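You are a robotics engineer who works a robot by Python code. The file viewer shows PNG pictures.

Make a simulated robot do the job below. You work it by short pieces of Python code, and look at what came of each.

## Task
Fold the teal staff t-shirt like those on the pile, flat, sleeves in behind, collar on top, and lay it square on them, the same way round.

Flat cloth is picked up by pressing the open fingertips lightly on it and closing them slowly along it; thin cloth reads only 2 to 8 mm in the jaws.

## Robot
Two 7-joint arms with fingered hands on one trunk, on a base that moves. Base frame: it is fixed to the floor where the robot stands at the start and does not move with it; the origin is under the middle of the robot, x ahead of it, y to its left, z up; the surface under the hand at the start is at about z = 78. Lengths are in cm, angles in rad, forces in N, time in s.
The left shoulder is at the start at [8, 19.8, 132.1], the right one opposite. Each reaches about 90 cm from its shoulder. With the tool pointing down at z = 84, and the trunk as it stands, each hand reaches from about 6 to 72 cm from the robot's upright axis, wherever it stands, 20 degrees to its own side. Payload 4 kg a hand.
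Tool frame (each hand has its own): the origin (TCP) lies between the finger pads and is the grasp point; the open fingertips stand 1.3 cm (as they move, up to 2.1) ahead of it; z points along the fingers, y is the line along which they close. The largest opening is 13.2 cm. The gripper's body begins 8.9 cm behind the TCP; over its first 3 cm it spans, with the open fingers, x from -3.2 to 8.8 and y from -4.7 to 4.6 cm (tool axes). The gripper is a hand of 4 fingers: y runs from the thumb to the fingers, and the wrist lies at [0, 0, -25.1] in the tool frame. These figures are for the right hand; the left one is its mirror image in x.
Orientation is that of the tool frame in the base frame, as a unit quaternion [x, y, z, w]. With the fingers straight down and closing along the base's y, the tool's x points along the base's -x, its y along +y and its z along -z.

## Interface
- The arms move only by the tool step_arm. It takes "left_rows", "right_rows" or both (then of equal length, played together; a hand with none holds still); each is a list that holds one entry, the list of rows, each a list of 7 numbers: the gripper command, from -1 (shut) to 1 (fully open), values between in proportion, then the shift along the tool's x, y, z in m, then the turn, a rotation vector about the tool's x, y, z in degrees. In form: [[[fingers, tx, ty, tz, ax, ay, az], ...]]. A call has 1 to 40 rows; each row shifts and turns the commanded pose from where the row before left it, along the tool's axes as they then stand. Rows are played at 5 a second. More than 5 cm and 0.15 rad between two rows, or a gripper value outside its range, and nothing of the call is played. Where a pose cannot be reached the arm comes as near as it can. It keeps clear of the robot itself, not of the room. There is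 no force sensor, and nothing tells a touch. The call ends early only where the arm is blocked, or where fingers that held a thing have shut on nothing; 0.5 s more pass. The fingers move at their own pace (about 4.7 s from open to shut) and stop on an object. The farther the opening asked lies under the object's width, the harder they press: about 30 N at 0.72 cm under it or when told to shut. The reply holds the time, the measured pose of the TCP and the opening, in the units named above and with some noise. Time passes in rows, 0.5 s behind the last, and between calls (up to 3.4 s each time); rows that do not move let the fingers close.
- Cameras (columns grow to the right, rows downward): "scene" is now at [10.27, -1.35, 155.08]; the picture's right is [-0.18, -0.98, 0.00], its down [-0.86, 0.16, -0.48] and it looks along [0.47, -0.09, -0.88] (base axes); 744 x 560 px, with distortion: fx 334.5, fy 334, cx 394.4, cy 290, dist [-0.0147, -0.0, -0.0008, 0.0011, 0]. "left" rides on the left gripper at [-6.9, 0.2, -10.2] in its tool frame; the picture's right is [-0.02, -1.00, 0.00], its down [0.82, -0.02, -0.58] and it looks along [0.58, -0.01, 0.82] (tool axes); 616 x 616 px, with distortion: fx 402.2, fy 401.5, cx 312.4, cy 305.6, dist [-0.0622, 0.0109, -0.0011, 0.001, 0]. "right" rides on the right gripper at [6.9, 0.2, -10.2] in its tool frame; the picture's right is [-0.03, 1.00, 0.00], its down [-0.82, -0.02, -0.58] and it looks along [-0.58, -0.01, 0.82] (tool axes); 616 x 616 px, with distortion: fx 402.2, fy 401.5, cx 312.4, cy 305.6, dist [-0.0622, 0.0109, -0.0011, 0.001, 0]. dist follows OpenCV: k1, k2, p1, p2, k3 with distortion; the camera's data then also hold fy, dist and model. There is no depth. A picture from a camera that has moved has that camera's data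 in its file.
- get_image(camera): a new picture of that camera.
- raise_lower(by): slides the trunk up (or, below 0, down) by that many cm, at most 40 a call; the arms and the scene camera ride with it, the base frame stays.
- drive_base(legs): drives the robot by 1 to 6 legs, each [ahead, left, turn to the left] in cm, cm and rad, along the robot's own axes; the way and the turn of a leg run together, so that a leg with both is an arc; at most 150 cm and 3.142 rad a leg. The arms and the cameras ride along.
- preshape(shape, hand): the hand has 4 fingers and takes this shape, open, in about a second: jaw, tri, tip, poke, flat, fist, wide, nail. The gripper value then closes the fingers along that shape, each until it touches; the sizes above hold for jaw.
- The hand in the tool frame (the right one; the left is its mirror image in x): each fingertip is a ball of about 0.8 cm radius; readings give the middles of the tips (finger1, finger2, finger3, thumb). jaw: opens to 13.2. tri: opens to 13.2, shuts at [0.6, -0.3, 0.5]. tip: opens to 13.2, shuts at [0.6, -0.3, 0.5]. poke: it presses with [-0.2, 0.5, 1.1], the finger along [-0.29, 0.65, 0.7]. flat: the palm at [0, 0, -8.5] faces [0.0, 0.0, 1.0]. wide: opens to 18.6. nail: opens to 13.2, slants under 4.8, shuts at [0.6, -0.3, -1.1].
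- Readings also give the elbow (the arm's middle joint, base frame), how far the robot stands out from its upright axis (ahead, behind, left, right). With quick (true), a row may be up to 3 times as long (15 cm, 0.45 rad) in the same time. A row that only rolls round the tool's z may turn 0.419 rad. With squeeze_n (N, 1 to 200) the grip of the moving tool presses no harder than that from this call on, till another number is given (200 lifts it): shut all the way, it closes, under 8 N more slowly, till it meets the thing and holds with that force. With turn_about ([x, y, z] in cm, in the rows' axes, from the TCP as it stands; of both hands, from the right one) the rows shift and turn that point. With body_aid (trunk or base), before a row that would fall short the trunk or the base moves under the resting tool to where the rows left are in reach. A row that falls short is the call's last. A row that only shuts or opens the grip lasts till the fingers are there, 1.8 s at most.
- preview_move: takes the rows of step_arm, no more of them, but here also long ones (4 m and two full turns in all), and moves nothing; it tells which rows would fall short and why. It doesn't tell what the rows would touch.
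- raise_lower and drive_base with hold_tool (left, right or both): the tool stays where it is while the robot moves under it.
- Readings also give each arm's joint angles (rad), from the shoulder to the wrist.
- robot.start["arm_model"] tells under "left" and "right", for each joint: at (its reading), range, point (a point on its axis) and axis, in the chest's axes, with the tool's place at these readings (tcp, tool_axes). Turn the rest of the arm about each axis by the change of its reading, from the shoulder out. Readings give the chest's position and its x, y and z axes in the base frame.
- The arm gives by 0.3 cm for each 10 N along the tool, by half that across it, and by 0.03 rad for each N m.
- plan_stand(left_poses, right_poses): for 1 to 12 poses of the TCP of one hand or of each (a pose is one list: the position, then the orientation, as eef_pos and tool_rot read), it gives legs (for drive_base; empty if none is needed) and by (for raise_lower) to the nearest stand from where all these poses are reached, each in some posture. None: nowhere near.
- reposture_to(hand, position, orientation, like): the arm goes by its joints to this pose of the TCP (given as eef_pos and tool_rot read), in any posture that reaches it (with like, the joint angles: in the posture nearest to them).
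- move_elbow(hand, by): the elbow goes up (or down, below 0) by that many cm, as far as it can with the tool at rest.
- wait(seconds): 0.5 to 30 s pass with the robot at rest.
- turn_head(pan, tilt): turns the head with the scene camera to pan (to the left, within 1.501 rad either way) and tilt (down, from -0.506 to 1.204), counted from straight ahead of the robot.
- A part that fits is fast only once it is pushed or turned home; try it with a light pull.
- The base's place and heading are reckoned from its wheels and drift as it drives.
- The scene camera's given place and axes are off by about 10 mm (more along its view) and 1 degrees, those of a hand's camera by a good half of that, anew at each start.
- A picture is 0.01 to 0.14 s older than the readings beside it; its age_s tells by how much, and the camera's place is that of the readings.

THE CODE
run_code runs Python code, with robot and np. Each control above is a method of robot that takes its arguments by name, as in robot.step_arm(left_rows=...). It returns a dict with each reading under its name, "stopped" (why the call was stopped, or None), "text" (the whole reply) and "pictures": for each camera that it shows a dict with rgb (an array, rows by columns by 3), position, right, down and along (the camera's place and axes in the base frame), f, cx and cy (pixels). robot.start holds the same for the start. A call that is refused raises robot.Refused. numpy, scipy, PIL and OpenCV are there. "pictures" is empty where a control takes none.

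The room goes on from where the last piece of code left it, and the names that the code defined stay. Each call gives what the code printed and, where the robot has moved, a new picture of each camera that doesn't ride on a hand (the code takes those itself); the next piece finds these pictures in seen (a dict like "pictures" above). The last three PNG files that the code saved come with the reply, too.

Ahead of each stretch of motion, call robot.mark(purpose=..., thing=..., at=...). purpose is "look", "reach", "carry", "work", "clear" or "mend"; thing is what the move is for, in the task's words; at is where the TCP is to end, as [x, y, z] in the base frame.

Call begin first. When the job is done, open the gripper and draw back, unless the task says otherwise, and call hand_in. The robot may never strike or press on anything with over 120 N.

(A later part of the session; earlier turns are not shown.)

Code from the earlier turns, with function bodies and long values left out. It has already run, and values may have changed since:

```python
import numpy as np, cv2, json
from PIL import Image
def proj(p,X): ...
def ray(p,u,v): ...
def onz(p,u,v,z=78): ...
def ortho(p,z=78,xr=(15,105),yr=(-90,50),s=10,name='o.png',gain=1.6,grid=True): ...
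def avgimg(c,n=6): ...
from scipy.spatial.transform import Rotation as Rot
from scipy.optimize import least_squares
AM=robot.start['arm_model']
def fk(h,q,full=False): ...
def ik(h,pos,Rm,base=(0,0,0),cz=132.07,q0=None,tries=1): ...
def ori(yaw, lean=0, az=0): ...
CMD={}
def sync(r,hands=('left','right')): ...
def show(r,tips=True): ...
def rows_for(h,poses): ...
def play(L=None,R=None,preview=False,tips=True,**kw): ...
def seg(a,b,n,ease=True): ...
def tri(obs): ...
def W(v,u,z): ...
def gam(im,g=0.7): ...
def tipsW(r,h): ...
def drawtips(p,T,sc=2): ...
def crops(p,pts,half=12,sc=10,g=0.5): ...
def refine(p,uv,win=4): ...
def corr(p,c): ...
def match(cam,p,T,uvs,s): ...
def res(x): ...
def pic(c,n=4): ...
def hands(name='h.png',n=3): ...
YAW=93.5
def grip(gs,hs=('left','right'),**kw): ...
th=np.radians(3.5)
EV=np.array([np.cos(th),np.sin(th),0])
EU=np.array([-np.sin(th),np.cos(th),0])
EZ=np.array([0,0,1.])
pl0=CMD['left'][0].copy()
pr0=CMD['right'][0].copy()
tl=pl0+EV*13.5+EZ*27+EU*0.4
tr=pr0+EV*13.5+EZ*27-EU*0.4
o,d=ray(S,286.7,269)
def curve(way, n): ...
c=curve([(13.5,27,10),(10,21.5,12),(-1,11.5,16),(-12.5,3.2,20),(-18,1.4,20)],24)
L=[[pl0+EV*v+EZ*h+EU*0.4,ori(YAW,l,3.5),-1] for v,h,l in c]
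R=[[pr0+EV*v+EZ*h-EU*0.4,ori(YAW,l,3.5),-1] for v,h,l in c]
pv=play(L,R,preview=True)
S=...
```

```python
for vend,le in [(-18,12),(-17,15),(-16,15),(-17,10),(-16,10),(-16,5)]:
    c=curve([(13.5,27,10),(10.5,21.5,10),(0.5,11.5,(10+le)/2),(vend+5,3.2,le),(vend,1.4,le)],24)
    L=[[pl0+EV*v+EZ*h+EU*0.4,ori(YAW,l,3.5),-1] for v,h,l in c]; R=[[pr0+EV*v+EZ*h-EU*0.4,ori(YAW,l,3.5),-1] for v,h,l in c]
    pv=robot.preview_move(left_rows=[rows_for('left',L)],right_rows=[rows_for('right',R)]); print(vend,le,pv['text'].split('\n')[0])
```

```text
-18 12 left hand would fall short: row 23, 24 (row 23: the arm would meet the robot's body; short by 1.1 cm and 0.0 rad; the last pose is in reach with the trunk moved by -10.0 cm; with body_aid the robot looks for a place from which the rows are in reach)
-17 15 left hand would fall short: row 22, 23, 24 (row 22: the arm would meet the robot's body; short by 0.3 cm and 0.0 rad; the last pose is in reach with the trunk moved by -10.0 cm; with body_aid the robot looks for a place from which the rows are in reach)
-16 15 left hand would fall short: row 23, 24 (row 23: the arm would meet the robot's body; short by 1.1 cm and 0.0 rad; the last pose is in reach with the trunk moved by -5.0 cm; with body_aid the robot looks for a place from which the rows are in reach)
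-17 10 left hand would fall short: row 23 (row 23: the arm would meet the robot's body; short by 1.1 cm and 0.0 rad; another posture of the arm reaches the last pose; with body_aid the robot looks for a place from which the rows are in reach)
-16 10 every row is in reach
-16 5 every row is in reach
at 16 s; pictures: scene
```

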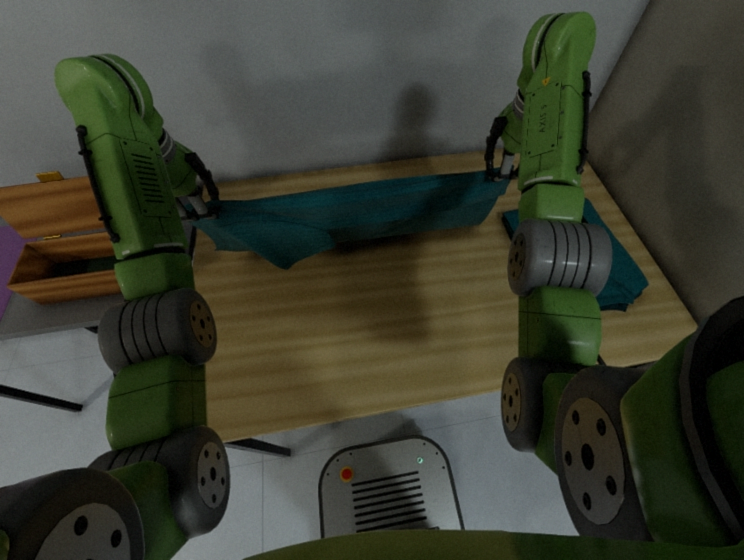

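```python
vend,le=-15.5,10
c=curve([(13.5,27,10),(11,21.5,10),(1,11.5,10),(vend+5,3.2,le),(vend,1.2,le)],24)
L=[[pl0+EV*v+EZ*h+EU*0.4,ori(YAW,l,3.5),-1] for v,h,l in c]; R=[[pr0+EV*v+EZ*h-EU*0.4,ori(YAW,l,3.5),-1] for v,h,l in c]
robot.mark(purpose='work',thing='teal staff t-shirt: fold near side and sleeve behind',at=list(L[-1][0]))
pv=play(L,R,preview=True)
if 'every row is in reach' in pv['text']:
    r=play(L,R); hands()
    S=pic('scene',5); ortho(S,xr=(25,110),yr=(-55,45),s=12,name='o1.png',gain=2.0)
```

```text
every row is in reach
left fingertips at the last pose, as now bent (base frame): [[41.6, 23.0, 80.3], [41.6, 19.4, 80.1], [43.2, 19.5, 80.5], [43.2, 23.2, 80.3]]
right fingertips at the last pose, as now bent (base frame): [[45.4, -40.4, 80.2], [45.1, -36.8, 80.1], [46.8, -36.7, 80.4], [47.2, -40.4, 80.4]]
t 21.2 stopped stopped in row 19 (left hand): the arm was blocked (arm near the robot's body); the commanded pose is now the measured one base [10.69, -5.8, 0.057] chest [10.84, -5.91, 131.67]
left [50.44, 21.7, 84.08] err [8.04 0.55 3.68] [-0.05  0.01 -0.09] gap 1.47 q [0.194, -0.66, 1.018, 1.492, 2.477, 2.068, -0.88]
    tips [[-1.81, 0.68, 0.1], [1.73, 0.76, 0.18], [1.84, -0.81, 0.08], [-1.9, -1.05, 0.27]]
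right [54.15, -37.97, 84.12] err [8.   0.58 3.72] [-0.07  0.18 -0.01] gap 1.46 q [0.463, -0.496, 0.946, 1.424, 2.485, 2.128, -1.185]
    tips [[1.8, 0.78, 0.05], [-1.78, 0.9, 0.25], [-1.8, -0.95, 0.25], [1.94, -1.0, 0.31]]
at 23 s; pictures: scene, h.png, o1.png
```

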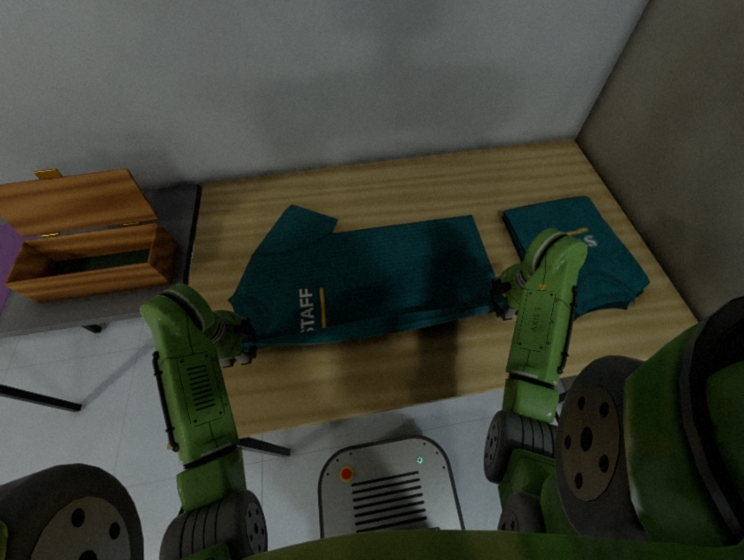

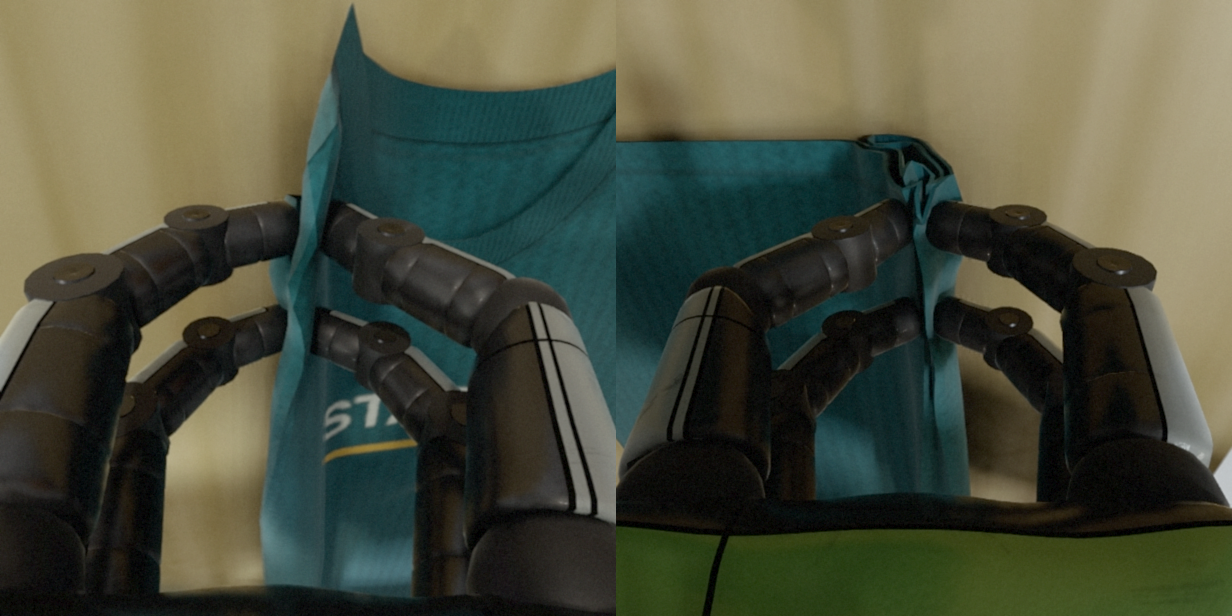

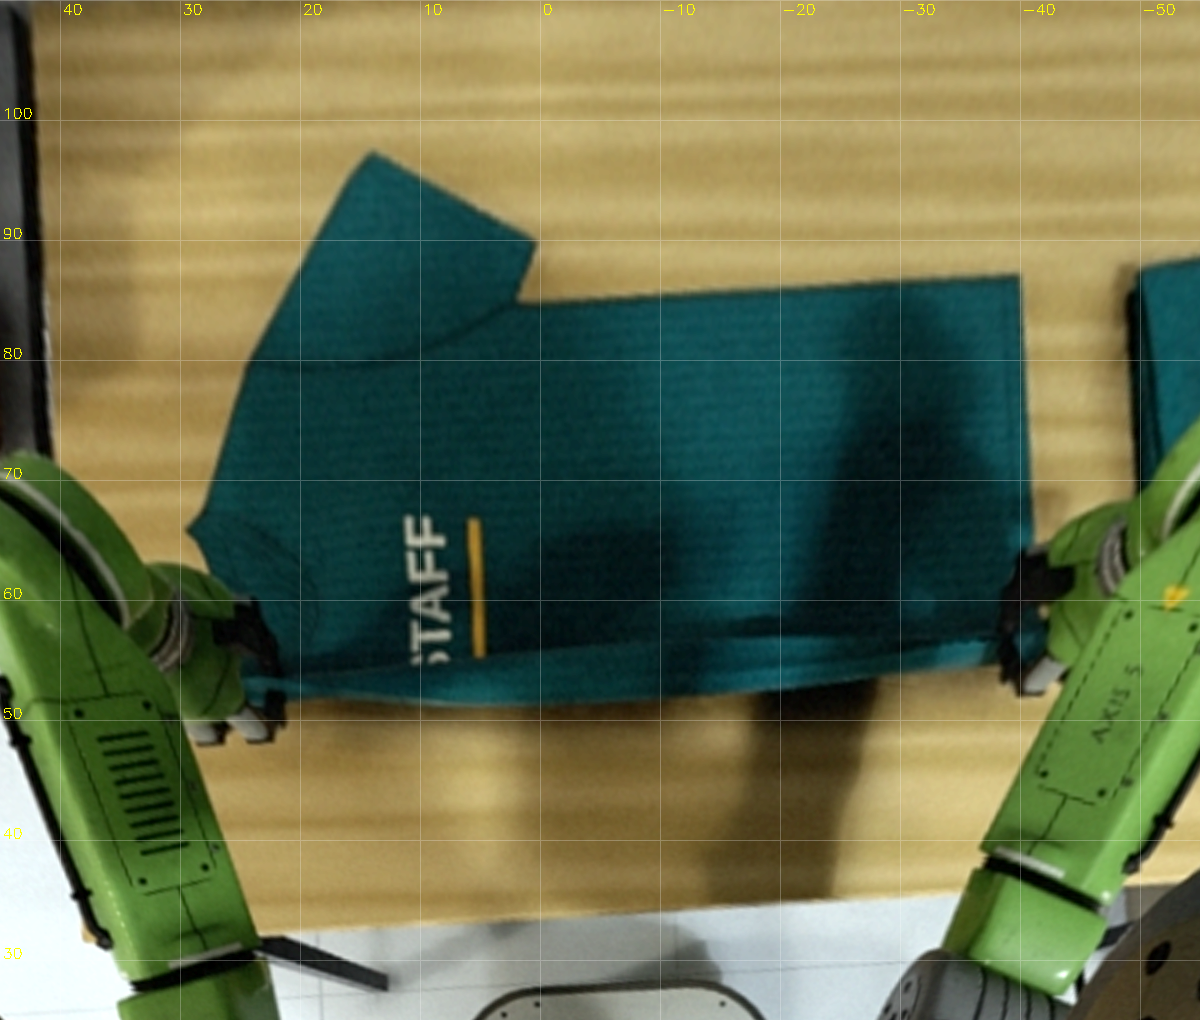

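```python
sync(r)
print(CMD['left'][0],CMD['right'][0],(CMD['left'][0]-pl0)@EV)
def P2(v,h,l,g): return [pl0+EV*v+EZ*h+EU*0.4,ori(YAW,l,3.5),g],[pr0+EV*v+EZ*h-EU*0.4,ori(YAW,l,3.5),g]
for vend,le in [(-13.5,0),(-14.5,0),(-15.5,0),(-15.5,-5)]:
    a,b=P2(vend,1.2,le,-1); L=seg(CMD['left'],a,7); R=seg(CMD['right'],b,7)
    pv=robot.preview_move(left_rows=[rows_for('left',L)],right_rows=[rows_for('right',R)]); print(vend,le,pv['text'].split('\n')[0], ik('left',a[0],a[1],base=(10.7,-5.85,.057),cz=131.7,q0=r['left_joint angles'])[1])
for t,nm in [((46.5,21.4,81.6),'blocked near')]:
    print(nm,ik('left',t,ori(YAW,10,3.5),base=(10.7,-5.85,.057),cz=131.7,q0=r['left_joint angles'])[1])
print(r['left_elbow'],r['right_elbow'])
```

```text
[50.44 21.7  84.08] [ 54.15 -37.97  84.12] -7.446085596227128
-13.5 0 every row is in reach [ 0.2  -0.73  1.02  1.44  2.39  2.15 -0.94]
-14.5 0 every row is in reach [ 0.2  -0.77  1.02  1.47  2.4   2.15 -0.94]
-15.5 0 every row is in reach [ 0.21 -0.8   1.02  1.5   2.4   2.14 -0.95]
-15.5 -5 every row is in reach [ 0.19 -0.76  1.09  1.38  2.31  2.25 -1.  ]
blocked near [ 0.21 -0.77  0.95  1.59  2.54  1.96 -0.84]
[16.5, 14.0, 104.0] [21.9, -26.2, 103.4]
at 25 s; pictures: scene
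```

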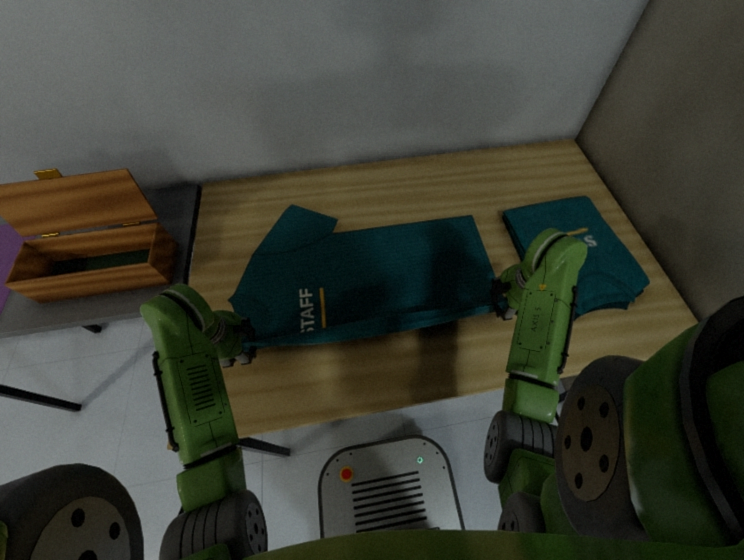

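```python
a,b=P2(-13.5,1.0,-3,-1); L=seg(CMD['left'],a,7); R=seg(CMD['right'],b,7)
robot.mark(purpose='work',thing='teal staff t-shirt: fold near side and sleeve behind',at=list(a[0]))
r=play(L,R)
if r['stopped']: sync(r)
hands()
S=pic('scene',5); ortho(S,xr=(25,110),yr=(-55,45),s=12,name='o1.png',gain=2.0);
```

```text
t 27.2 stopped None base [10.69, -5.8, 0.057] chest [10.69, -5.91, 131.54]
left [44.2, 21.27, 80.34] err [-0.2  -0.01  0.14] [ 0.1  -0.4  -0.02] gap 1.45 q [0.194, -0.693, 1.012, 1.424, 2.33, 2.238, -0.99]
    tips [[-1.81, 0.68, 0.1], [1.76, 0.88, 0.33], [1.82, -0.66, 0.05], [-1.86, -0.99, 0.25]]
right [48.01, -38.38, 80.28] err [-0.14  0.04  0.08] [ 0.17  0.   -0.1 ] gap 1.45 q [0.473, -0.543, 0.981, 1.314, 2.306, 2.257, -1.295]
    tips [[1.8, 0.78, 0.05], [-1.78, 0.9, 0.25], [-1.81, -0.82, 0.22], [1.94, -1.0, 0.31]]
at 29 s; pictures: scene, h.png, o1.png
```

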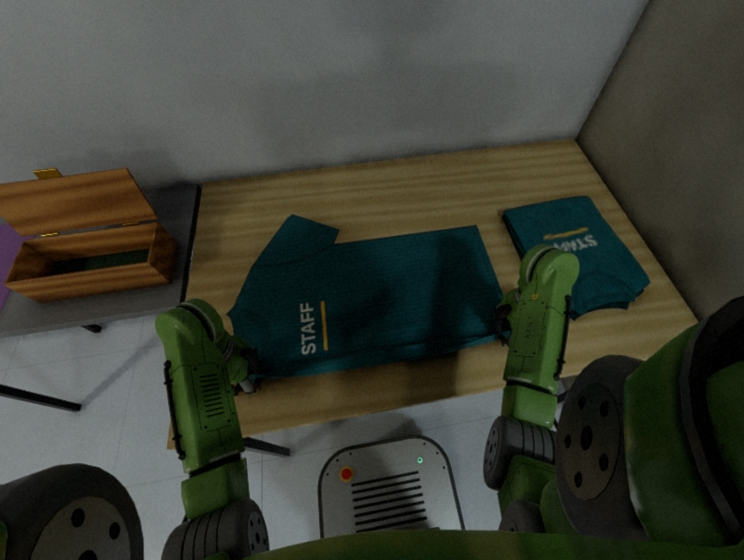

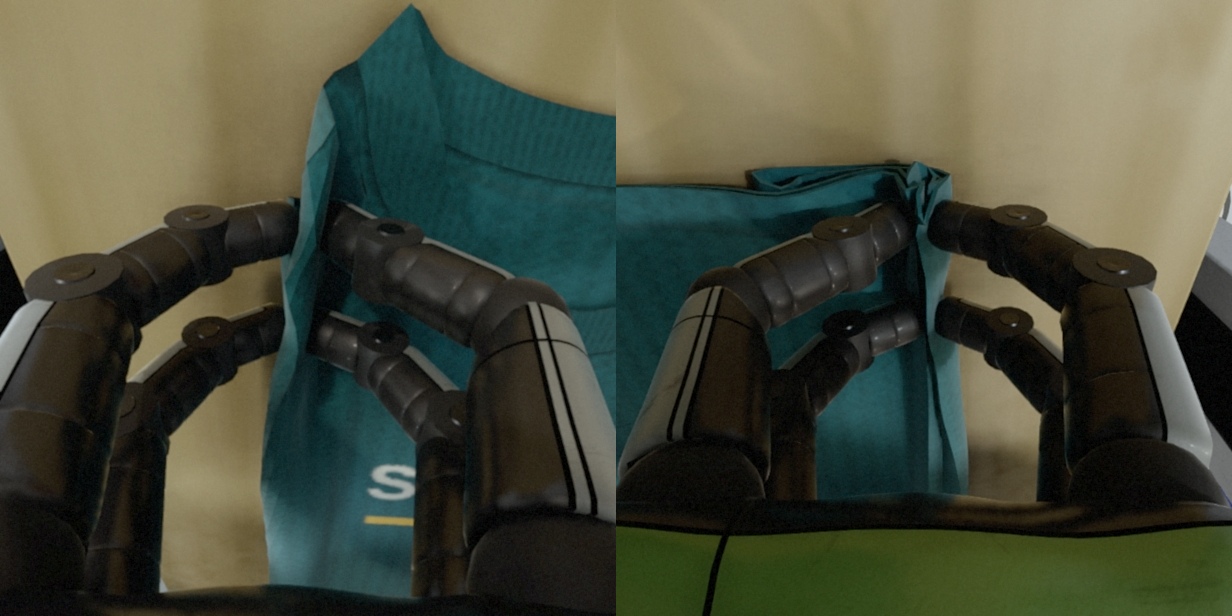

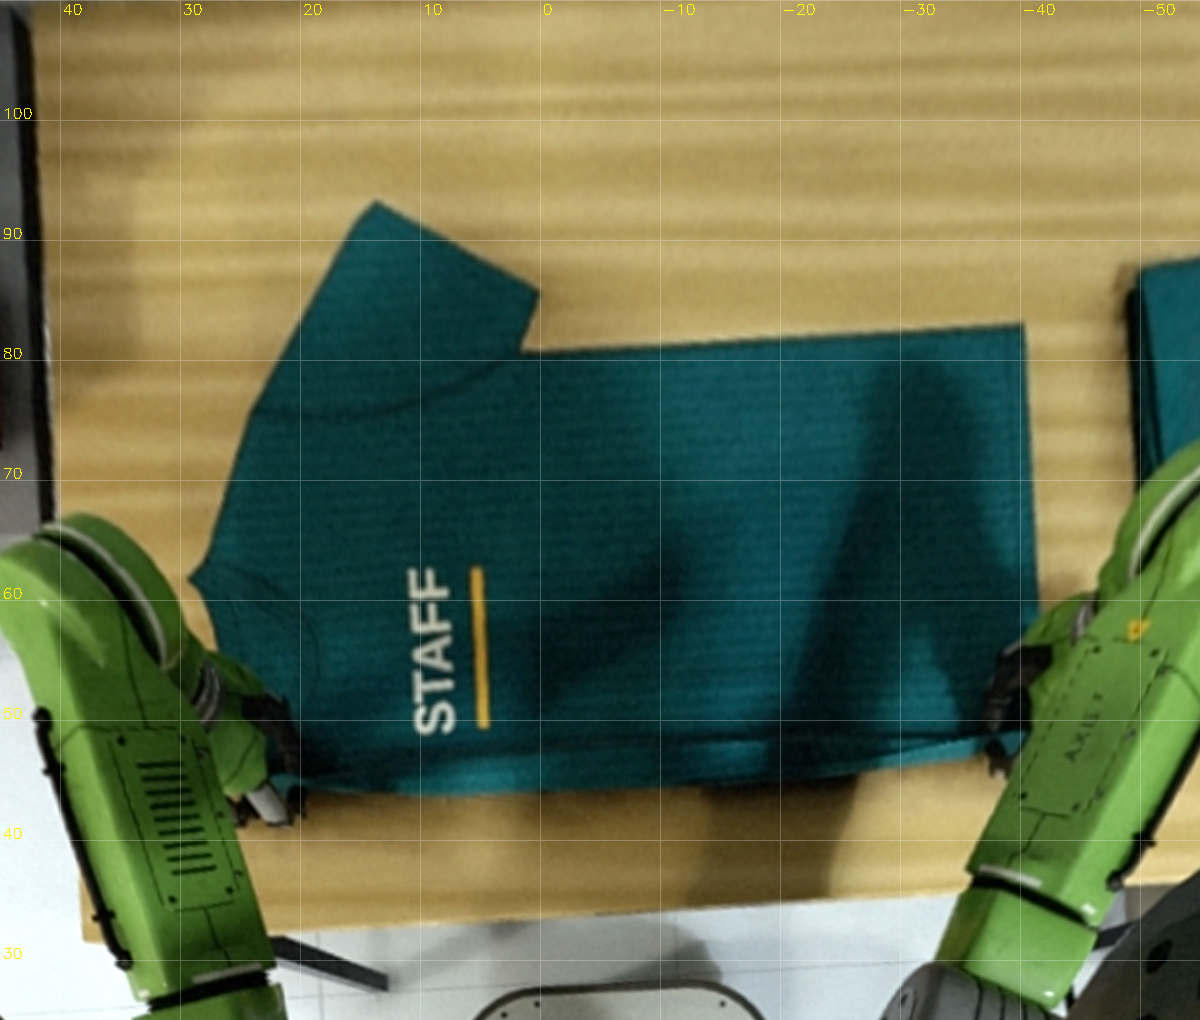

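```python
a=pic('left',6); b=pic('right',6)
Image.fromarray(gam(b['rgb'][120:300,80:400],0.55)).resize((1440,810),Image.BICUBIC).save('zr.png')
Image.fromarray(gam(a['rgb'][0:360,200:520],0.55)).resize((960,1080),Image.BICUBIC).save('zl.png')
```

```text
at 34 s; pictures: zr.png, zl.png
```

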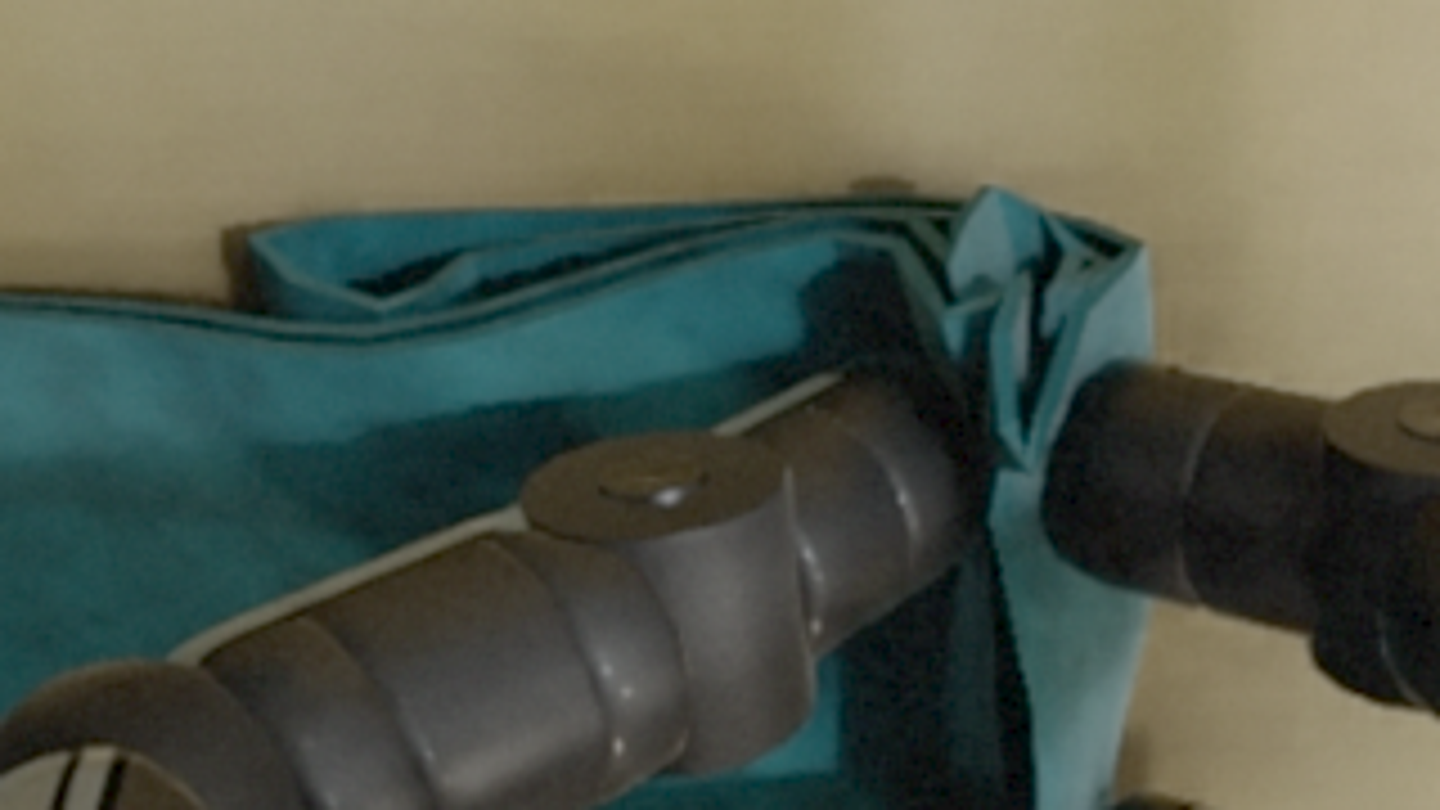

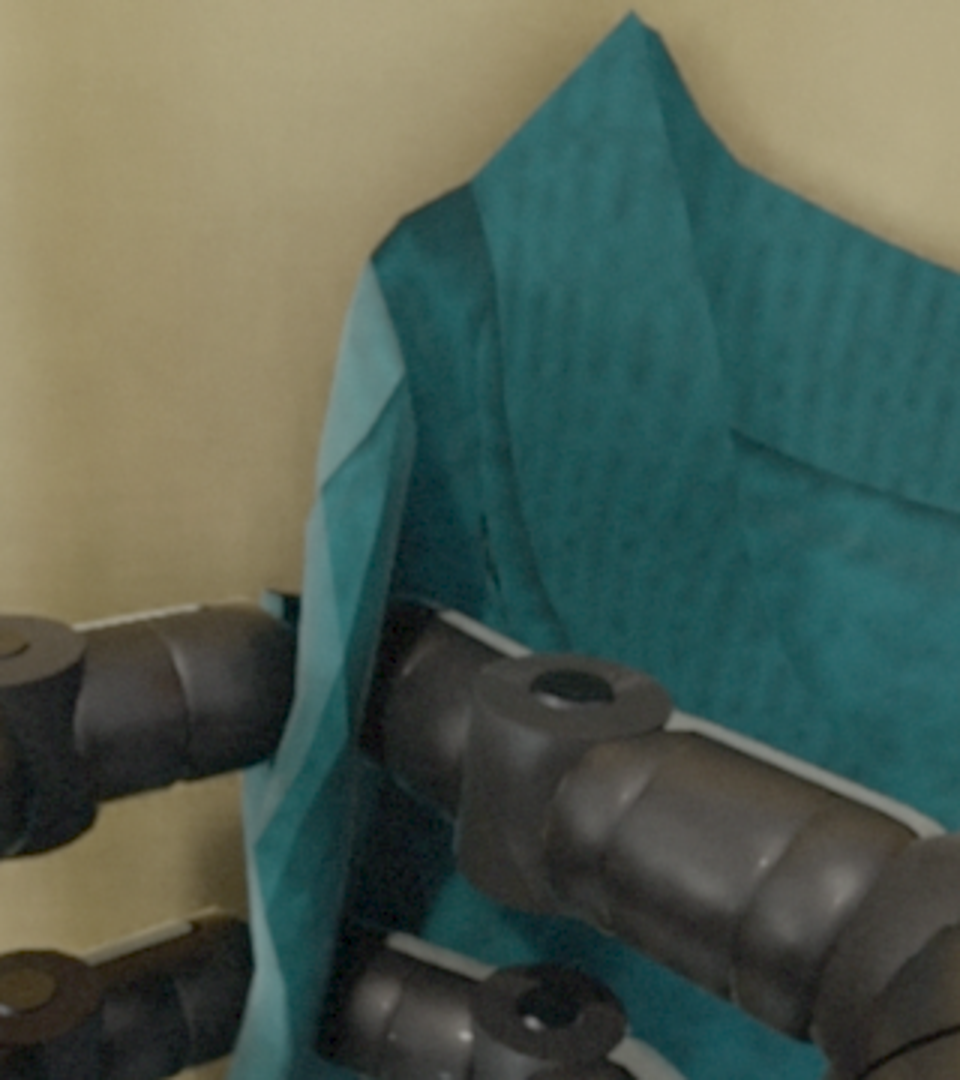

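```python
a,b=P2(-16.0,1.5,-8,-0.3); L=seg(CMD['left'],a,8,ease=False); R=seg(CMD['right'],b,8,ease=False)
for i,g in enumerate([-0.75,-0.7,-0.62,-0.55,-0.48,-0.42,-0.36,-0.3]): L[i][2]=R[i][2]=g
robot.mark(purpose='clear',thing='teal staff t-shirt',at=list(a[0]))
r=play(L,R)
if r['stopped']: sync(r)
hands(n=2)
S=pic('scene',4); ortho(S,xr=(25,110),yr=(-55,45),s=12,name='o1.png',gain=2.0);
```

```text
t 35.9 stopped None base [10.69, -5.8, 0.057] chest [10.68, -5.91, 131.45]
left [41.76, 21.18, 80.84] err [-0.15  0.06  0.14] [-0.07 -0.38 -0.  ] gap 4.51 q [0.202, -0.698, 1.011, 1.443, 2.197, 2.414, -1.122]
    tips [[-1.75, 3.09, 0.52], [1.79, 3.14, 0.43], [1.85, -3.11, 0.65], [-1.73, -3.15, 0.49]]
right [45.52, -38.58, 80.75] err [-0.13 -0.    0.05] [ 0.09 -0.37 -0.09] gap 4.49 q [0.48, -0.595, 1.056, 1.279, 2.197, 2.36, -1.382]
    tips [[1.79, 3.09, 0.46], [-1.84, 3.11, 0.53], [-1.8, -3.0, 0.55], [1.9, -3.08, 0.55]]
at 36 s; pictures: scene, h.png, o1.png
```

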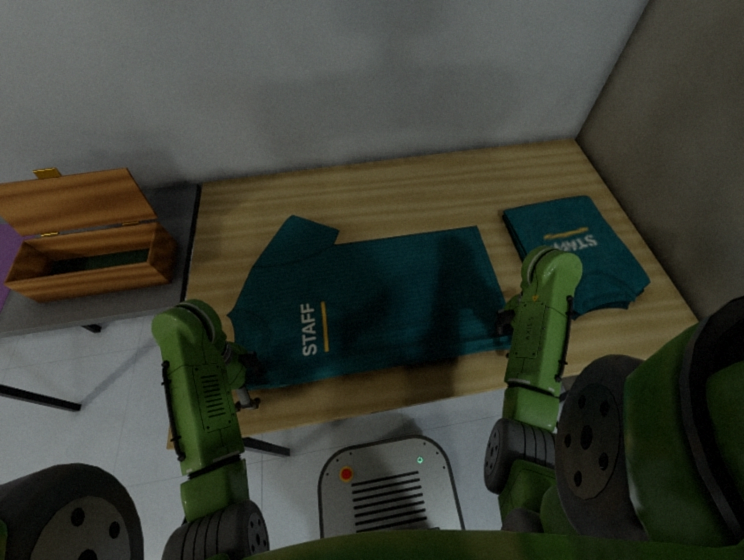

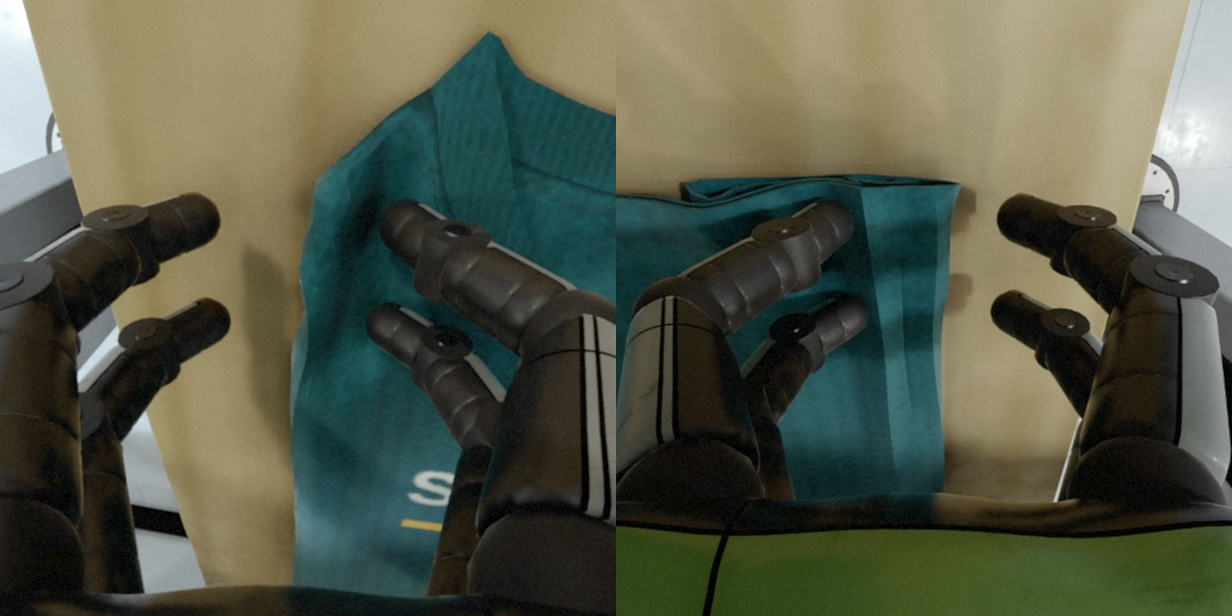

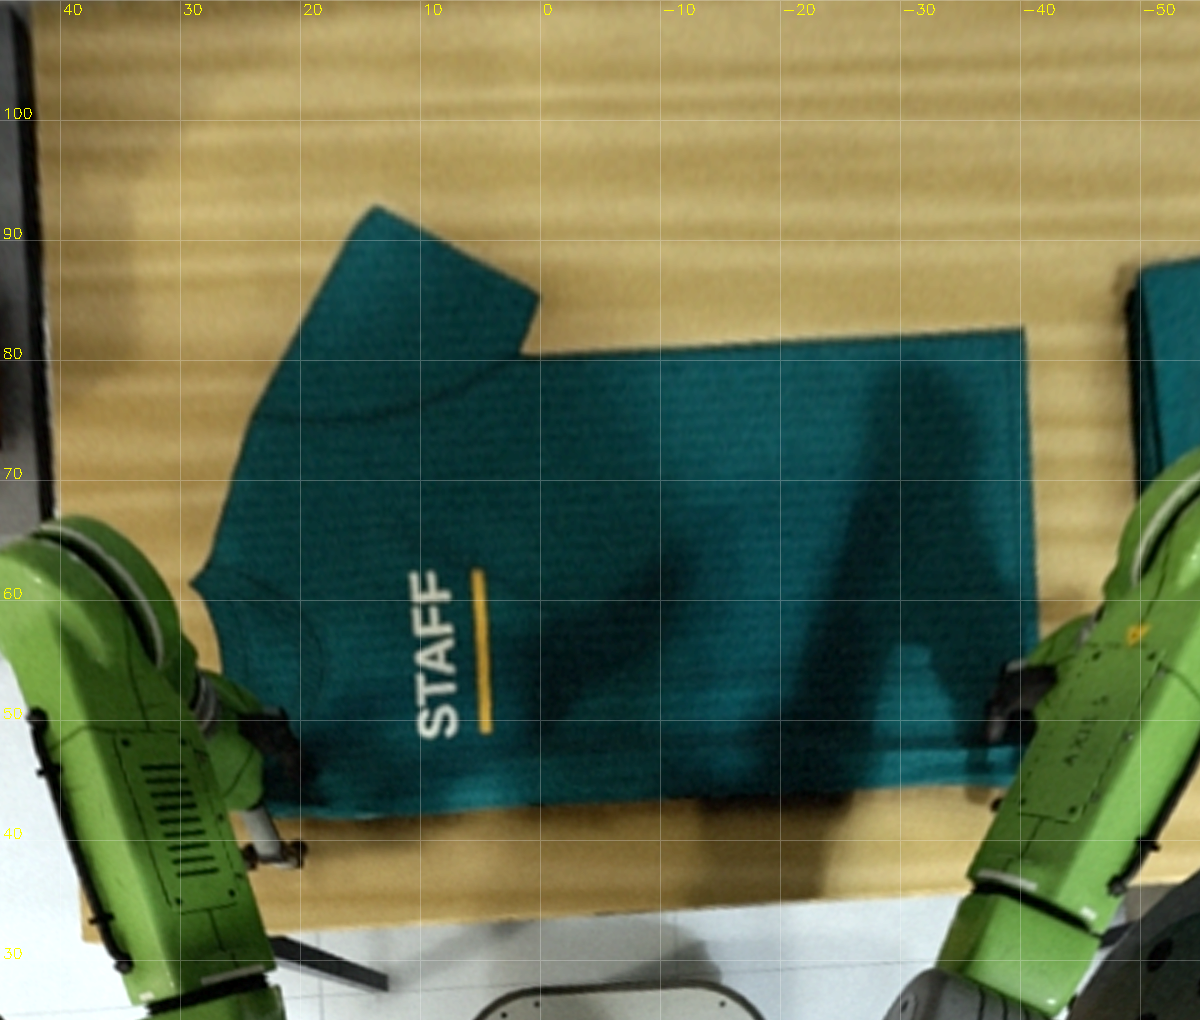

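```python
def ikq2(h,pos,Rm,base,cz,q0,q2t=0.0):
    Rb=Rot.from_euler('z',base[2]).as_matrix()
    pl=Rb.T@(np.array(pos)-np.array([base[0],base[1],cz])); Rl=Rb.T@Rm
    rg=np.array(AM[h]['range']); q0=np.clip(q0,rg[:,0]+.04,rg[:,1]-.04)
    def f(q):
        p,R=fk(h,q); return np.r_[p-pl,20*Rot.from_matrix(R@Rl.T).as_rotvec(),0.15*(q[1]-q2t)]
    s=least_squares(f,q0,bounds=(rg[:,0]+.03,rg[:,1]-.03),max_nfev=80); return np.linalg.norm(s.fun[:6]),s.x
ql=np.array(r['left_joint angles']); qr=np.array(r['right_joint angles'])
for bx in (10.7,6,2):
  for cz in (132,137,142):
    s=''
    for le in (0,10,20):
        e,q=ikq2('left',(44.5,21,102.5),ori(YAW,le,3.5),(bx,-5.9,.057),cz,ql); s+=' | lean %d e %.1f q2 %.2f'%(le,e,q[1])
    e,q=ik('right',(71.8,-37.3,79.2),ori(YAW),(bx,-5.9,.057),cz,qr)
    print(bx,cz,s,' far pinch e %.1f'%e)
for bx in (10.7,6,4,2):
    print(bx,[round(ik('right',(71.8,-37.3,79.2),ori(YAW),(bx,-5.9,.057),cz,qr)[0],1) for cz in (132,127,122,117,112)])
```

```text
10.7 132  | lean 0 e 2.9 q2 -1.06 | lean 10 e 0.0 q2 -1.07 | lean 20 e 0.0 q2 -0.85  far pinch e 0.0
10.7 137  | lean 0 e 0.1 q2 -0.98 | lean 10 e 0.0 q2 -0.84 | lean 20 e 0.0 q2 -0.55  far pinch e 0.0
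10.7 142  | lean 0 e 0.0 q2 -0.77 | lean 10 e 0.0 q2 -0.55 | lean 20 e 0.0 q2 -0.32  far pinch e 0.5
6 132  | lean 0 e 2.9 q2 -0.81 | lean 10 e 0.0 q2 -0.85 | lean 20 e 0.0 q2 -0.69  far pinch e 0.0
6 137  | lean 0 e 0.0 q2 -0.75 | lean 10 e 0.0 q2 -0.66 | lean 20 e 0.0 q2 -0.41  far pinch e 1.3
6 142  | lean 0 e 0.0 q2 -0.58 | lean 10 e 0.0 q2 -0.40 | lean 20 e 0.0 q2 -0.05  far pinch e 3.2
2 132  | lean 0 e 2.3 q2 -0.59 | lean 10 e 0.0 q2 -0.64 | lean 20 e 0.0 q2 -0.52  far pinch e 2.1
2 137  | lean 0 e 0.0 q2 -0.53 | lean 10 e 0.0 q2 -0.48 | lean 20 e 0.0 q2 -0.26  far pinch e 3.7
2 142  | lean 0 e 0.0 q2 -0.39 | lean 10 e 0.0 q2 -0.24 | lean 20 e 0.0 q2 -0.00  far pinch e 5.6
10.7 [np.float64(0.0), np.float64(0.0), np.float64(0.0), np.float64(0.0), np.float64(0.0)]
6 [np.float64(0.0), np.float64(0.0), np.float64(0.0), np.float64(0.0), np.float64(0.0)]
4 [np.float64(0.9), np.float64(0.0), np.float64(0.0), np.float64(0.0), np.float64(0.0)]
2 [np.float64(2.1), np.float64(0.8), np.float64(0.0), np.float64(0.0), np.float64(0.0)]
at 36 s; pictures: none, as the robot has not moved
```

```python
def bez(a,b,c1,c2,n,g=None):
    out=[]; rv=Rot.from_matrix(b[1]@a[1].T).as_rotvec()
    for i in range(1,n+1):
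        t=i/n; s=0.5*t+0.5*(3*t*t-2*t**3)
        p=(1-s)**3*np.array(a[0])+3*(1-s)**2*s*np.array(c1)+3*(1-s)*s*s*np.array(c2)+s**3*np.array(b[0])
        out.append([p,Rot.from_rotvec(rv*s).as_matrix()@a[1],a[2]+(b[2]-a[2])*min(1,t*1.5)])
    return out
YAW=93.2
pl=np.array([68.6,22.0,83.]); pr=np.array([71.8,-37.4,83.])
robot.mark(purpose='reach',thing='teal staff t-shirt, far fold line at shoulder and hem',at=[68.6,22,79.3])
L=bez(CMD['left'],[pl,ori(YAW),0.],CMD['left'][0]+[1,0,8],pl+[-6,0,4],13); R=bez(CMD['right'],[pr,ori(YAW),0.],CMD['right'][0]+[1,0,8],pr+[-6,0,4],13)
r=play(L,R,tips=False)
if r['stopped']: sync(r)
a,b=hands(n=2)
S3=pic('scene',5); ortho(S3,z=78.3,xr=(25,110),yr=(-55,45),s=12,name='o1.png',gain=2.0);
```

```text
t 39.1 stopped None base [10.69, -5.8, 0.057] chest [10.91, -5.91, 131.54]
left [68.35, 22.01, 83.24] err [-0.25  0.01  0.24] [-0.07 -0.25  0.12] gap 6.53 q [0.099, 0.311, 0.571, 0.838, 2.416, 2.119, -0.822]
right [71.58, -37.41, 83.15] err [-0.22 -0.01  0.15] [ 0.   -0.16  0.04] gap 6.57 q [0.286, 0.396, 0.571, 0.688, 2.466, 2.026, -0.963]
at 39 s; pictures: scene, h.png, o1.png
```

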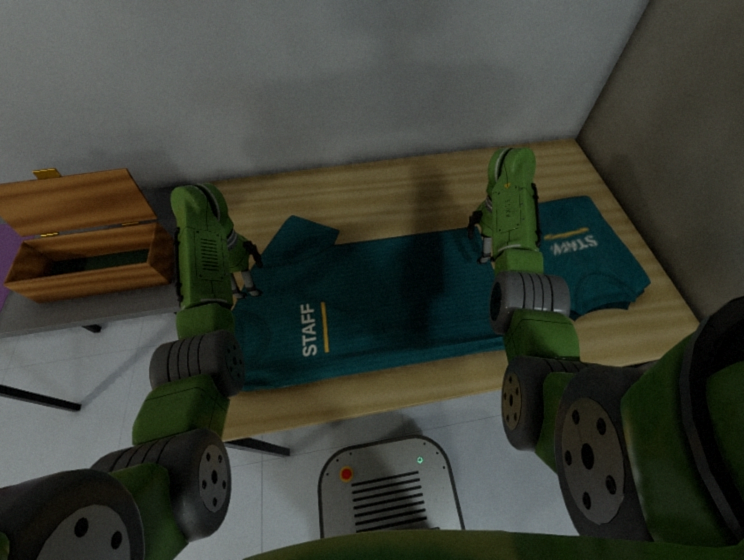

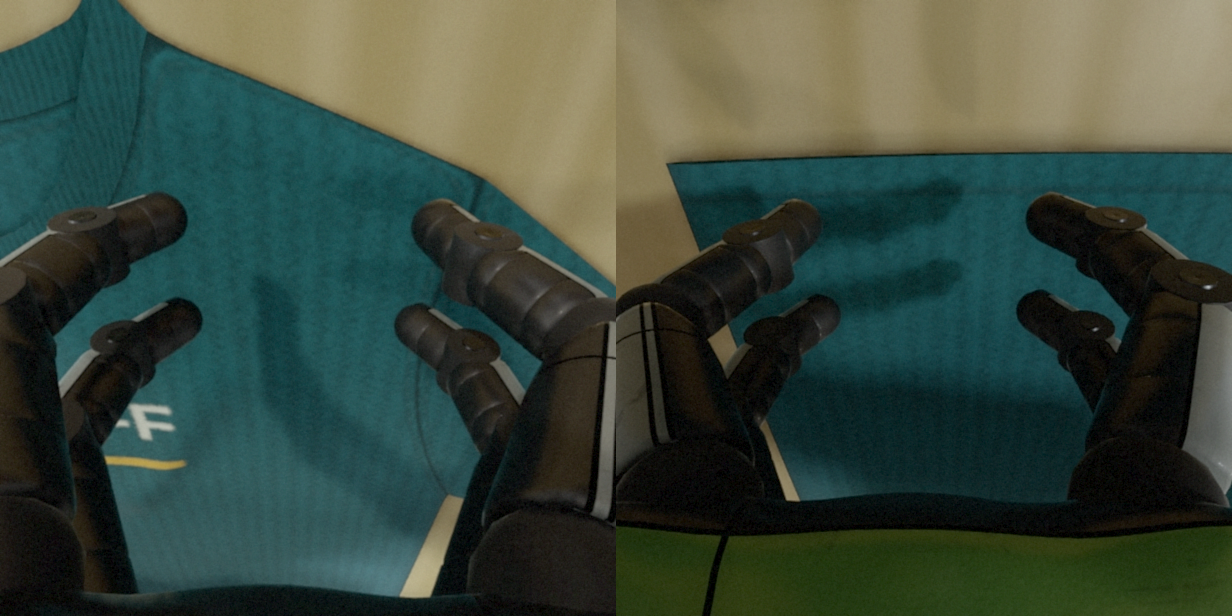

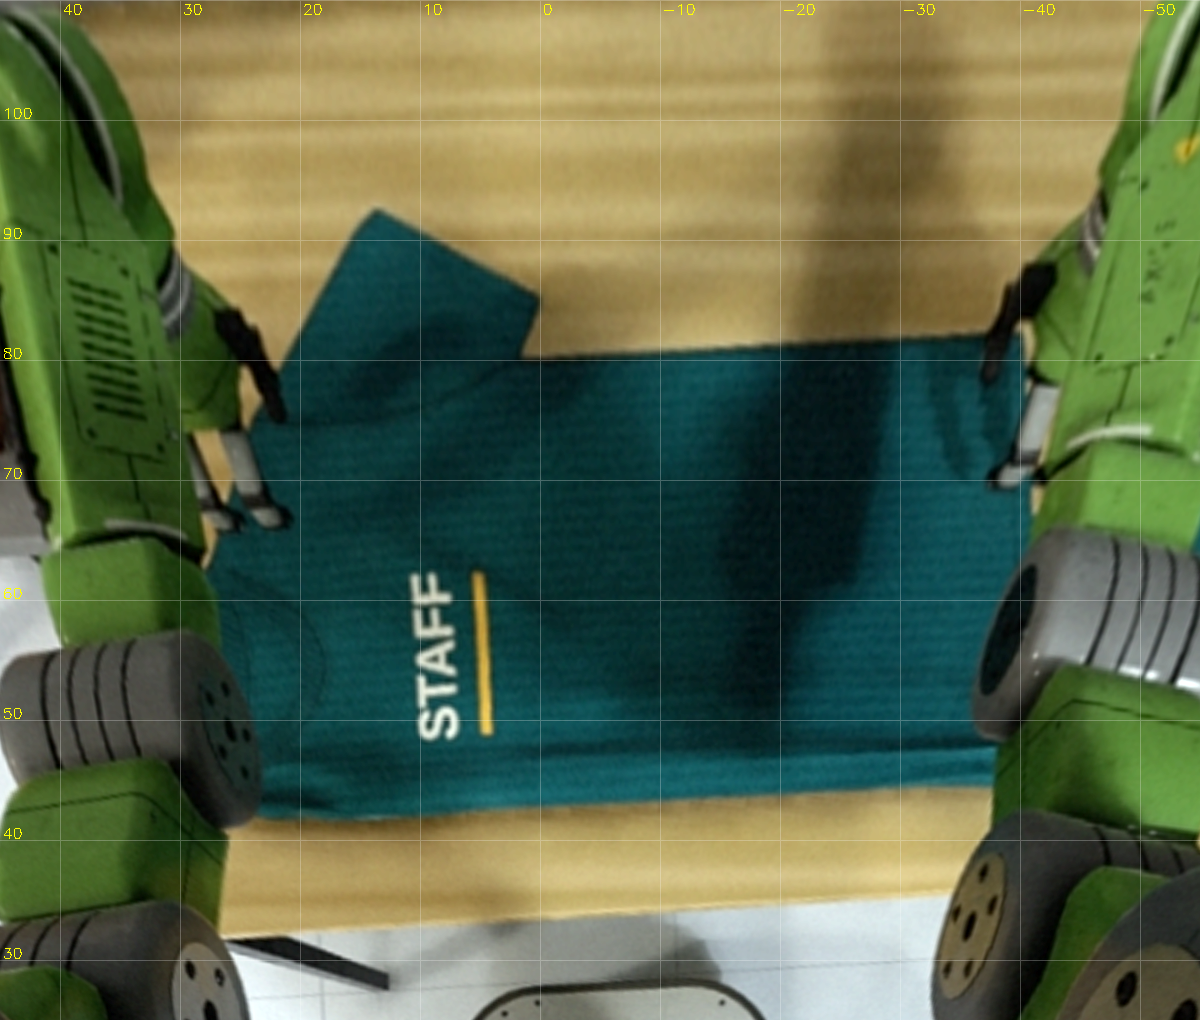

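```python
sh=onz(a,487,181,78.25); nk=onz(a,148,33,78.25); ap=onz(a,449,495,78.25); hc=onz(b,51,163,78.25); h2=onz(b,600,153,78.25)
print(sh,nk,ap,hc,h2)
pl=np.array([68.6,21.9,79.25]); pr=np.array([71.8,-37.3,79.25])
pr[0]=0.5*(71.8+hc[0]-10.7-0.2); pr[1]=np.interp(pr[0],[h2[0],hc[0]],[h2[1],hc[1]])+3.6
print(pl,pr)
L=seg(CMD['left'],[pl+[0,0,.6],ori(YAW),0.0],4)+[[pl+[0,0,.25],ori(YAW),0.],[pl,ori(YAW),0.]]
R=seg(CMD['right'],[pr+[0,0,.6],ori(YAW),0.0],4)+[[pr+[0,0,.25],ori(YAW),0.],[pr,ori(YAW),0.]]
r=play(L,R); hands(n=2);
```

```text
[75.44 24.32 78.25] [62.9  28.14 78.25] [80.54  1.89 78.25] [ 82.18 -39.6   78.25] [ 60.1  -40.61  78.25]
[68.6  21.9  79.25] [ 71.54 -36.49  79.25]
t 40.6 stopped None base [10.69, -5.8, 0.057] chest [10.84, -5.89, 131.56]
left [68.43, 21.97, 79.59] err [-0.17  0.07  0.34] [-0.07 -0.25  0.12] gap 6.53 q [0.098, 0.353, 0.463, 0.806, 2.498, 1.972, -0.742]
    tips [[-1.72, 4.04, 0.46], [1.8, 4.08, 0.44], [1.85, -4.06, 0.67], [-1.79, -4.12, 0.52]]
right [71.48, -36.51, 79.61] err [-0.06 -0.02  0.36] [ 0.   -0.16  0.04] gap 6.58 q [0.271, 0.426, 0.469, 0.672, 2.532, 1.899, -0.881]
    tips [[1.83, 4.05, 0.55], [-1.78, 4.13, 0.48], [-1.77, -3.96, 0.49], [1.9, -4.08, 0.5]]
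at 41 s; pictures: scene, h.png
```

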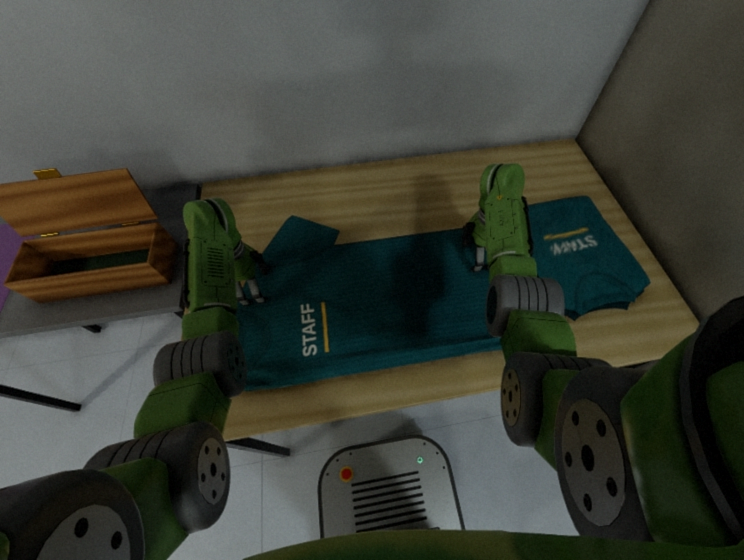

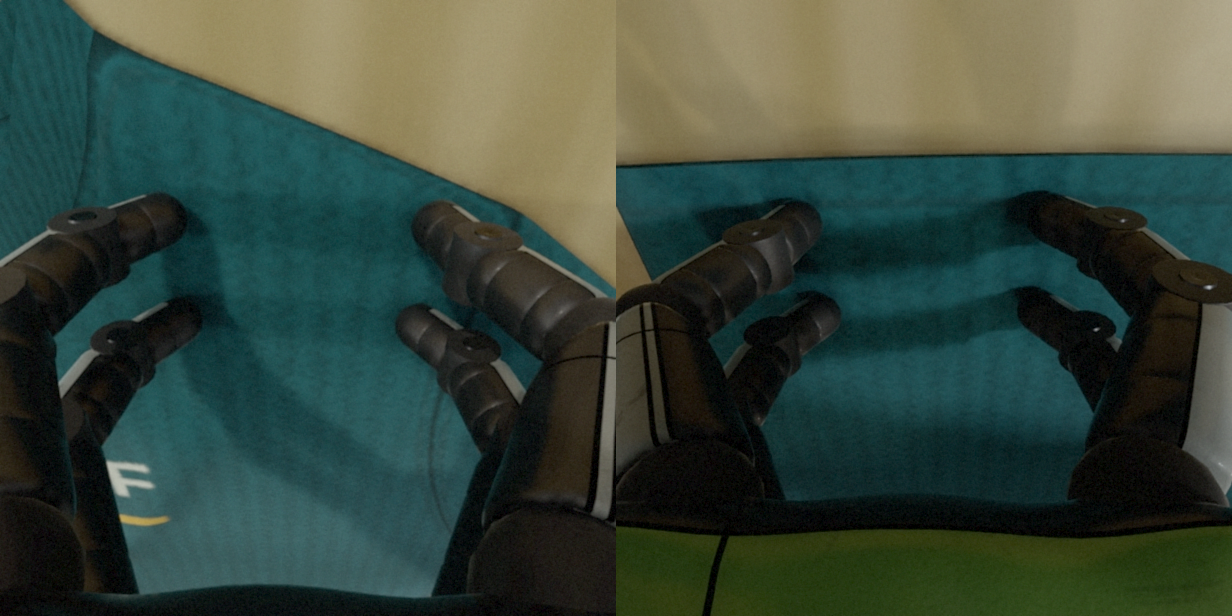

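```python
th=np.radians(3.2); EV=np.array([np.cos(th),np.sin(th),0]); EU=np.array([-np.sin(th),np.cos(th),0])
pl0=CMD['left'][0].copy(); pr0=CMD['right'][0].copy()
gs=list(np.linspace(0,-0.77,12)[1:])+[-1,-1,-1]; sh=[-3.3*g for g in gs[:11]]+[2.8,3.05,3.15]
L=[[pl0-EV*s,ori(YAW),g] for s,g in zip(sh,gs)]; R=[[pr0-EV*s,ori(YAW),g] for s,g in zip(sh,gs)]
L.append(L[-1]);R.append(R[-1]); L.append(L[-1]);R.append(R[-1])
r=play(L,R); hands(n=2)
S=pic('scene',4); ortho(S,z=78.3,xr=(25,110),yr=(-55,45),s=12,name='o1.png',gain=2.0);
```

```text
t 44.3 stopped None base [10.69, -5.8, 0.057] chest [10.8, -5.96, 131.54]
left [65.41, 21.75, 79.84] err [-0.04  0.03  0.59] [ 0.02 -0.65  0.2 ] gap 0.0 q [0.103, 0.194, 0.56, 0.927, 2.452, 2.054, -0.791]
    tips [[-1.79, 0.13, 0.47], [1.86, 0.45, 0.58], [1.79, -0.75, 0.62], [-1.82, -0.97, 0.73]]
right [68.3, -36.73, 79.44] err [-0.1  -0.07  0.19] [ 0.   -0.16  0.04] gap 1.62 q [0.286, 0.255, 0.581, 0.787, 2.491, 1.979, -0.939]
    tips [[1.8, 0.53, 0.0], [-1.88, 0.84, 0.12], [-1.79, -0.81, 0.11], [1.82, -1.13, 0.16]]
at 44 s; pictures: scene, h.png, o1.png
```

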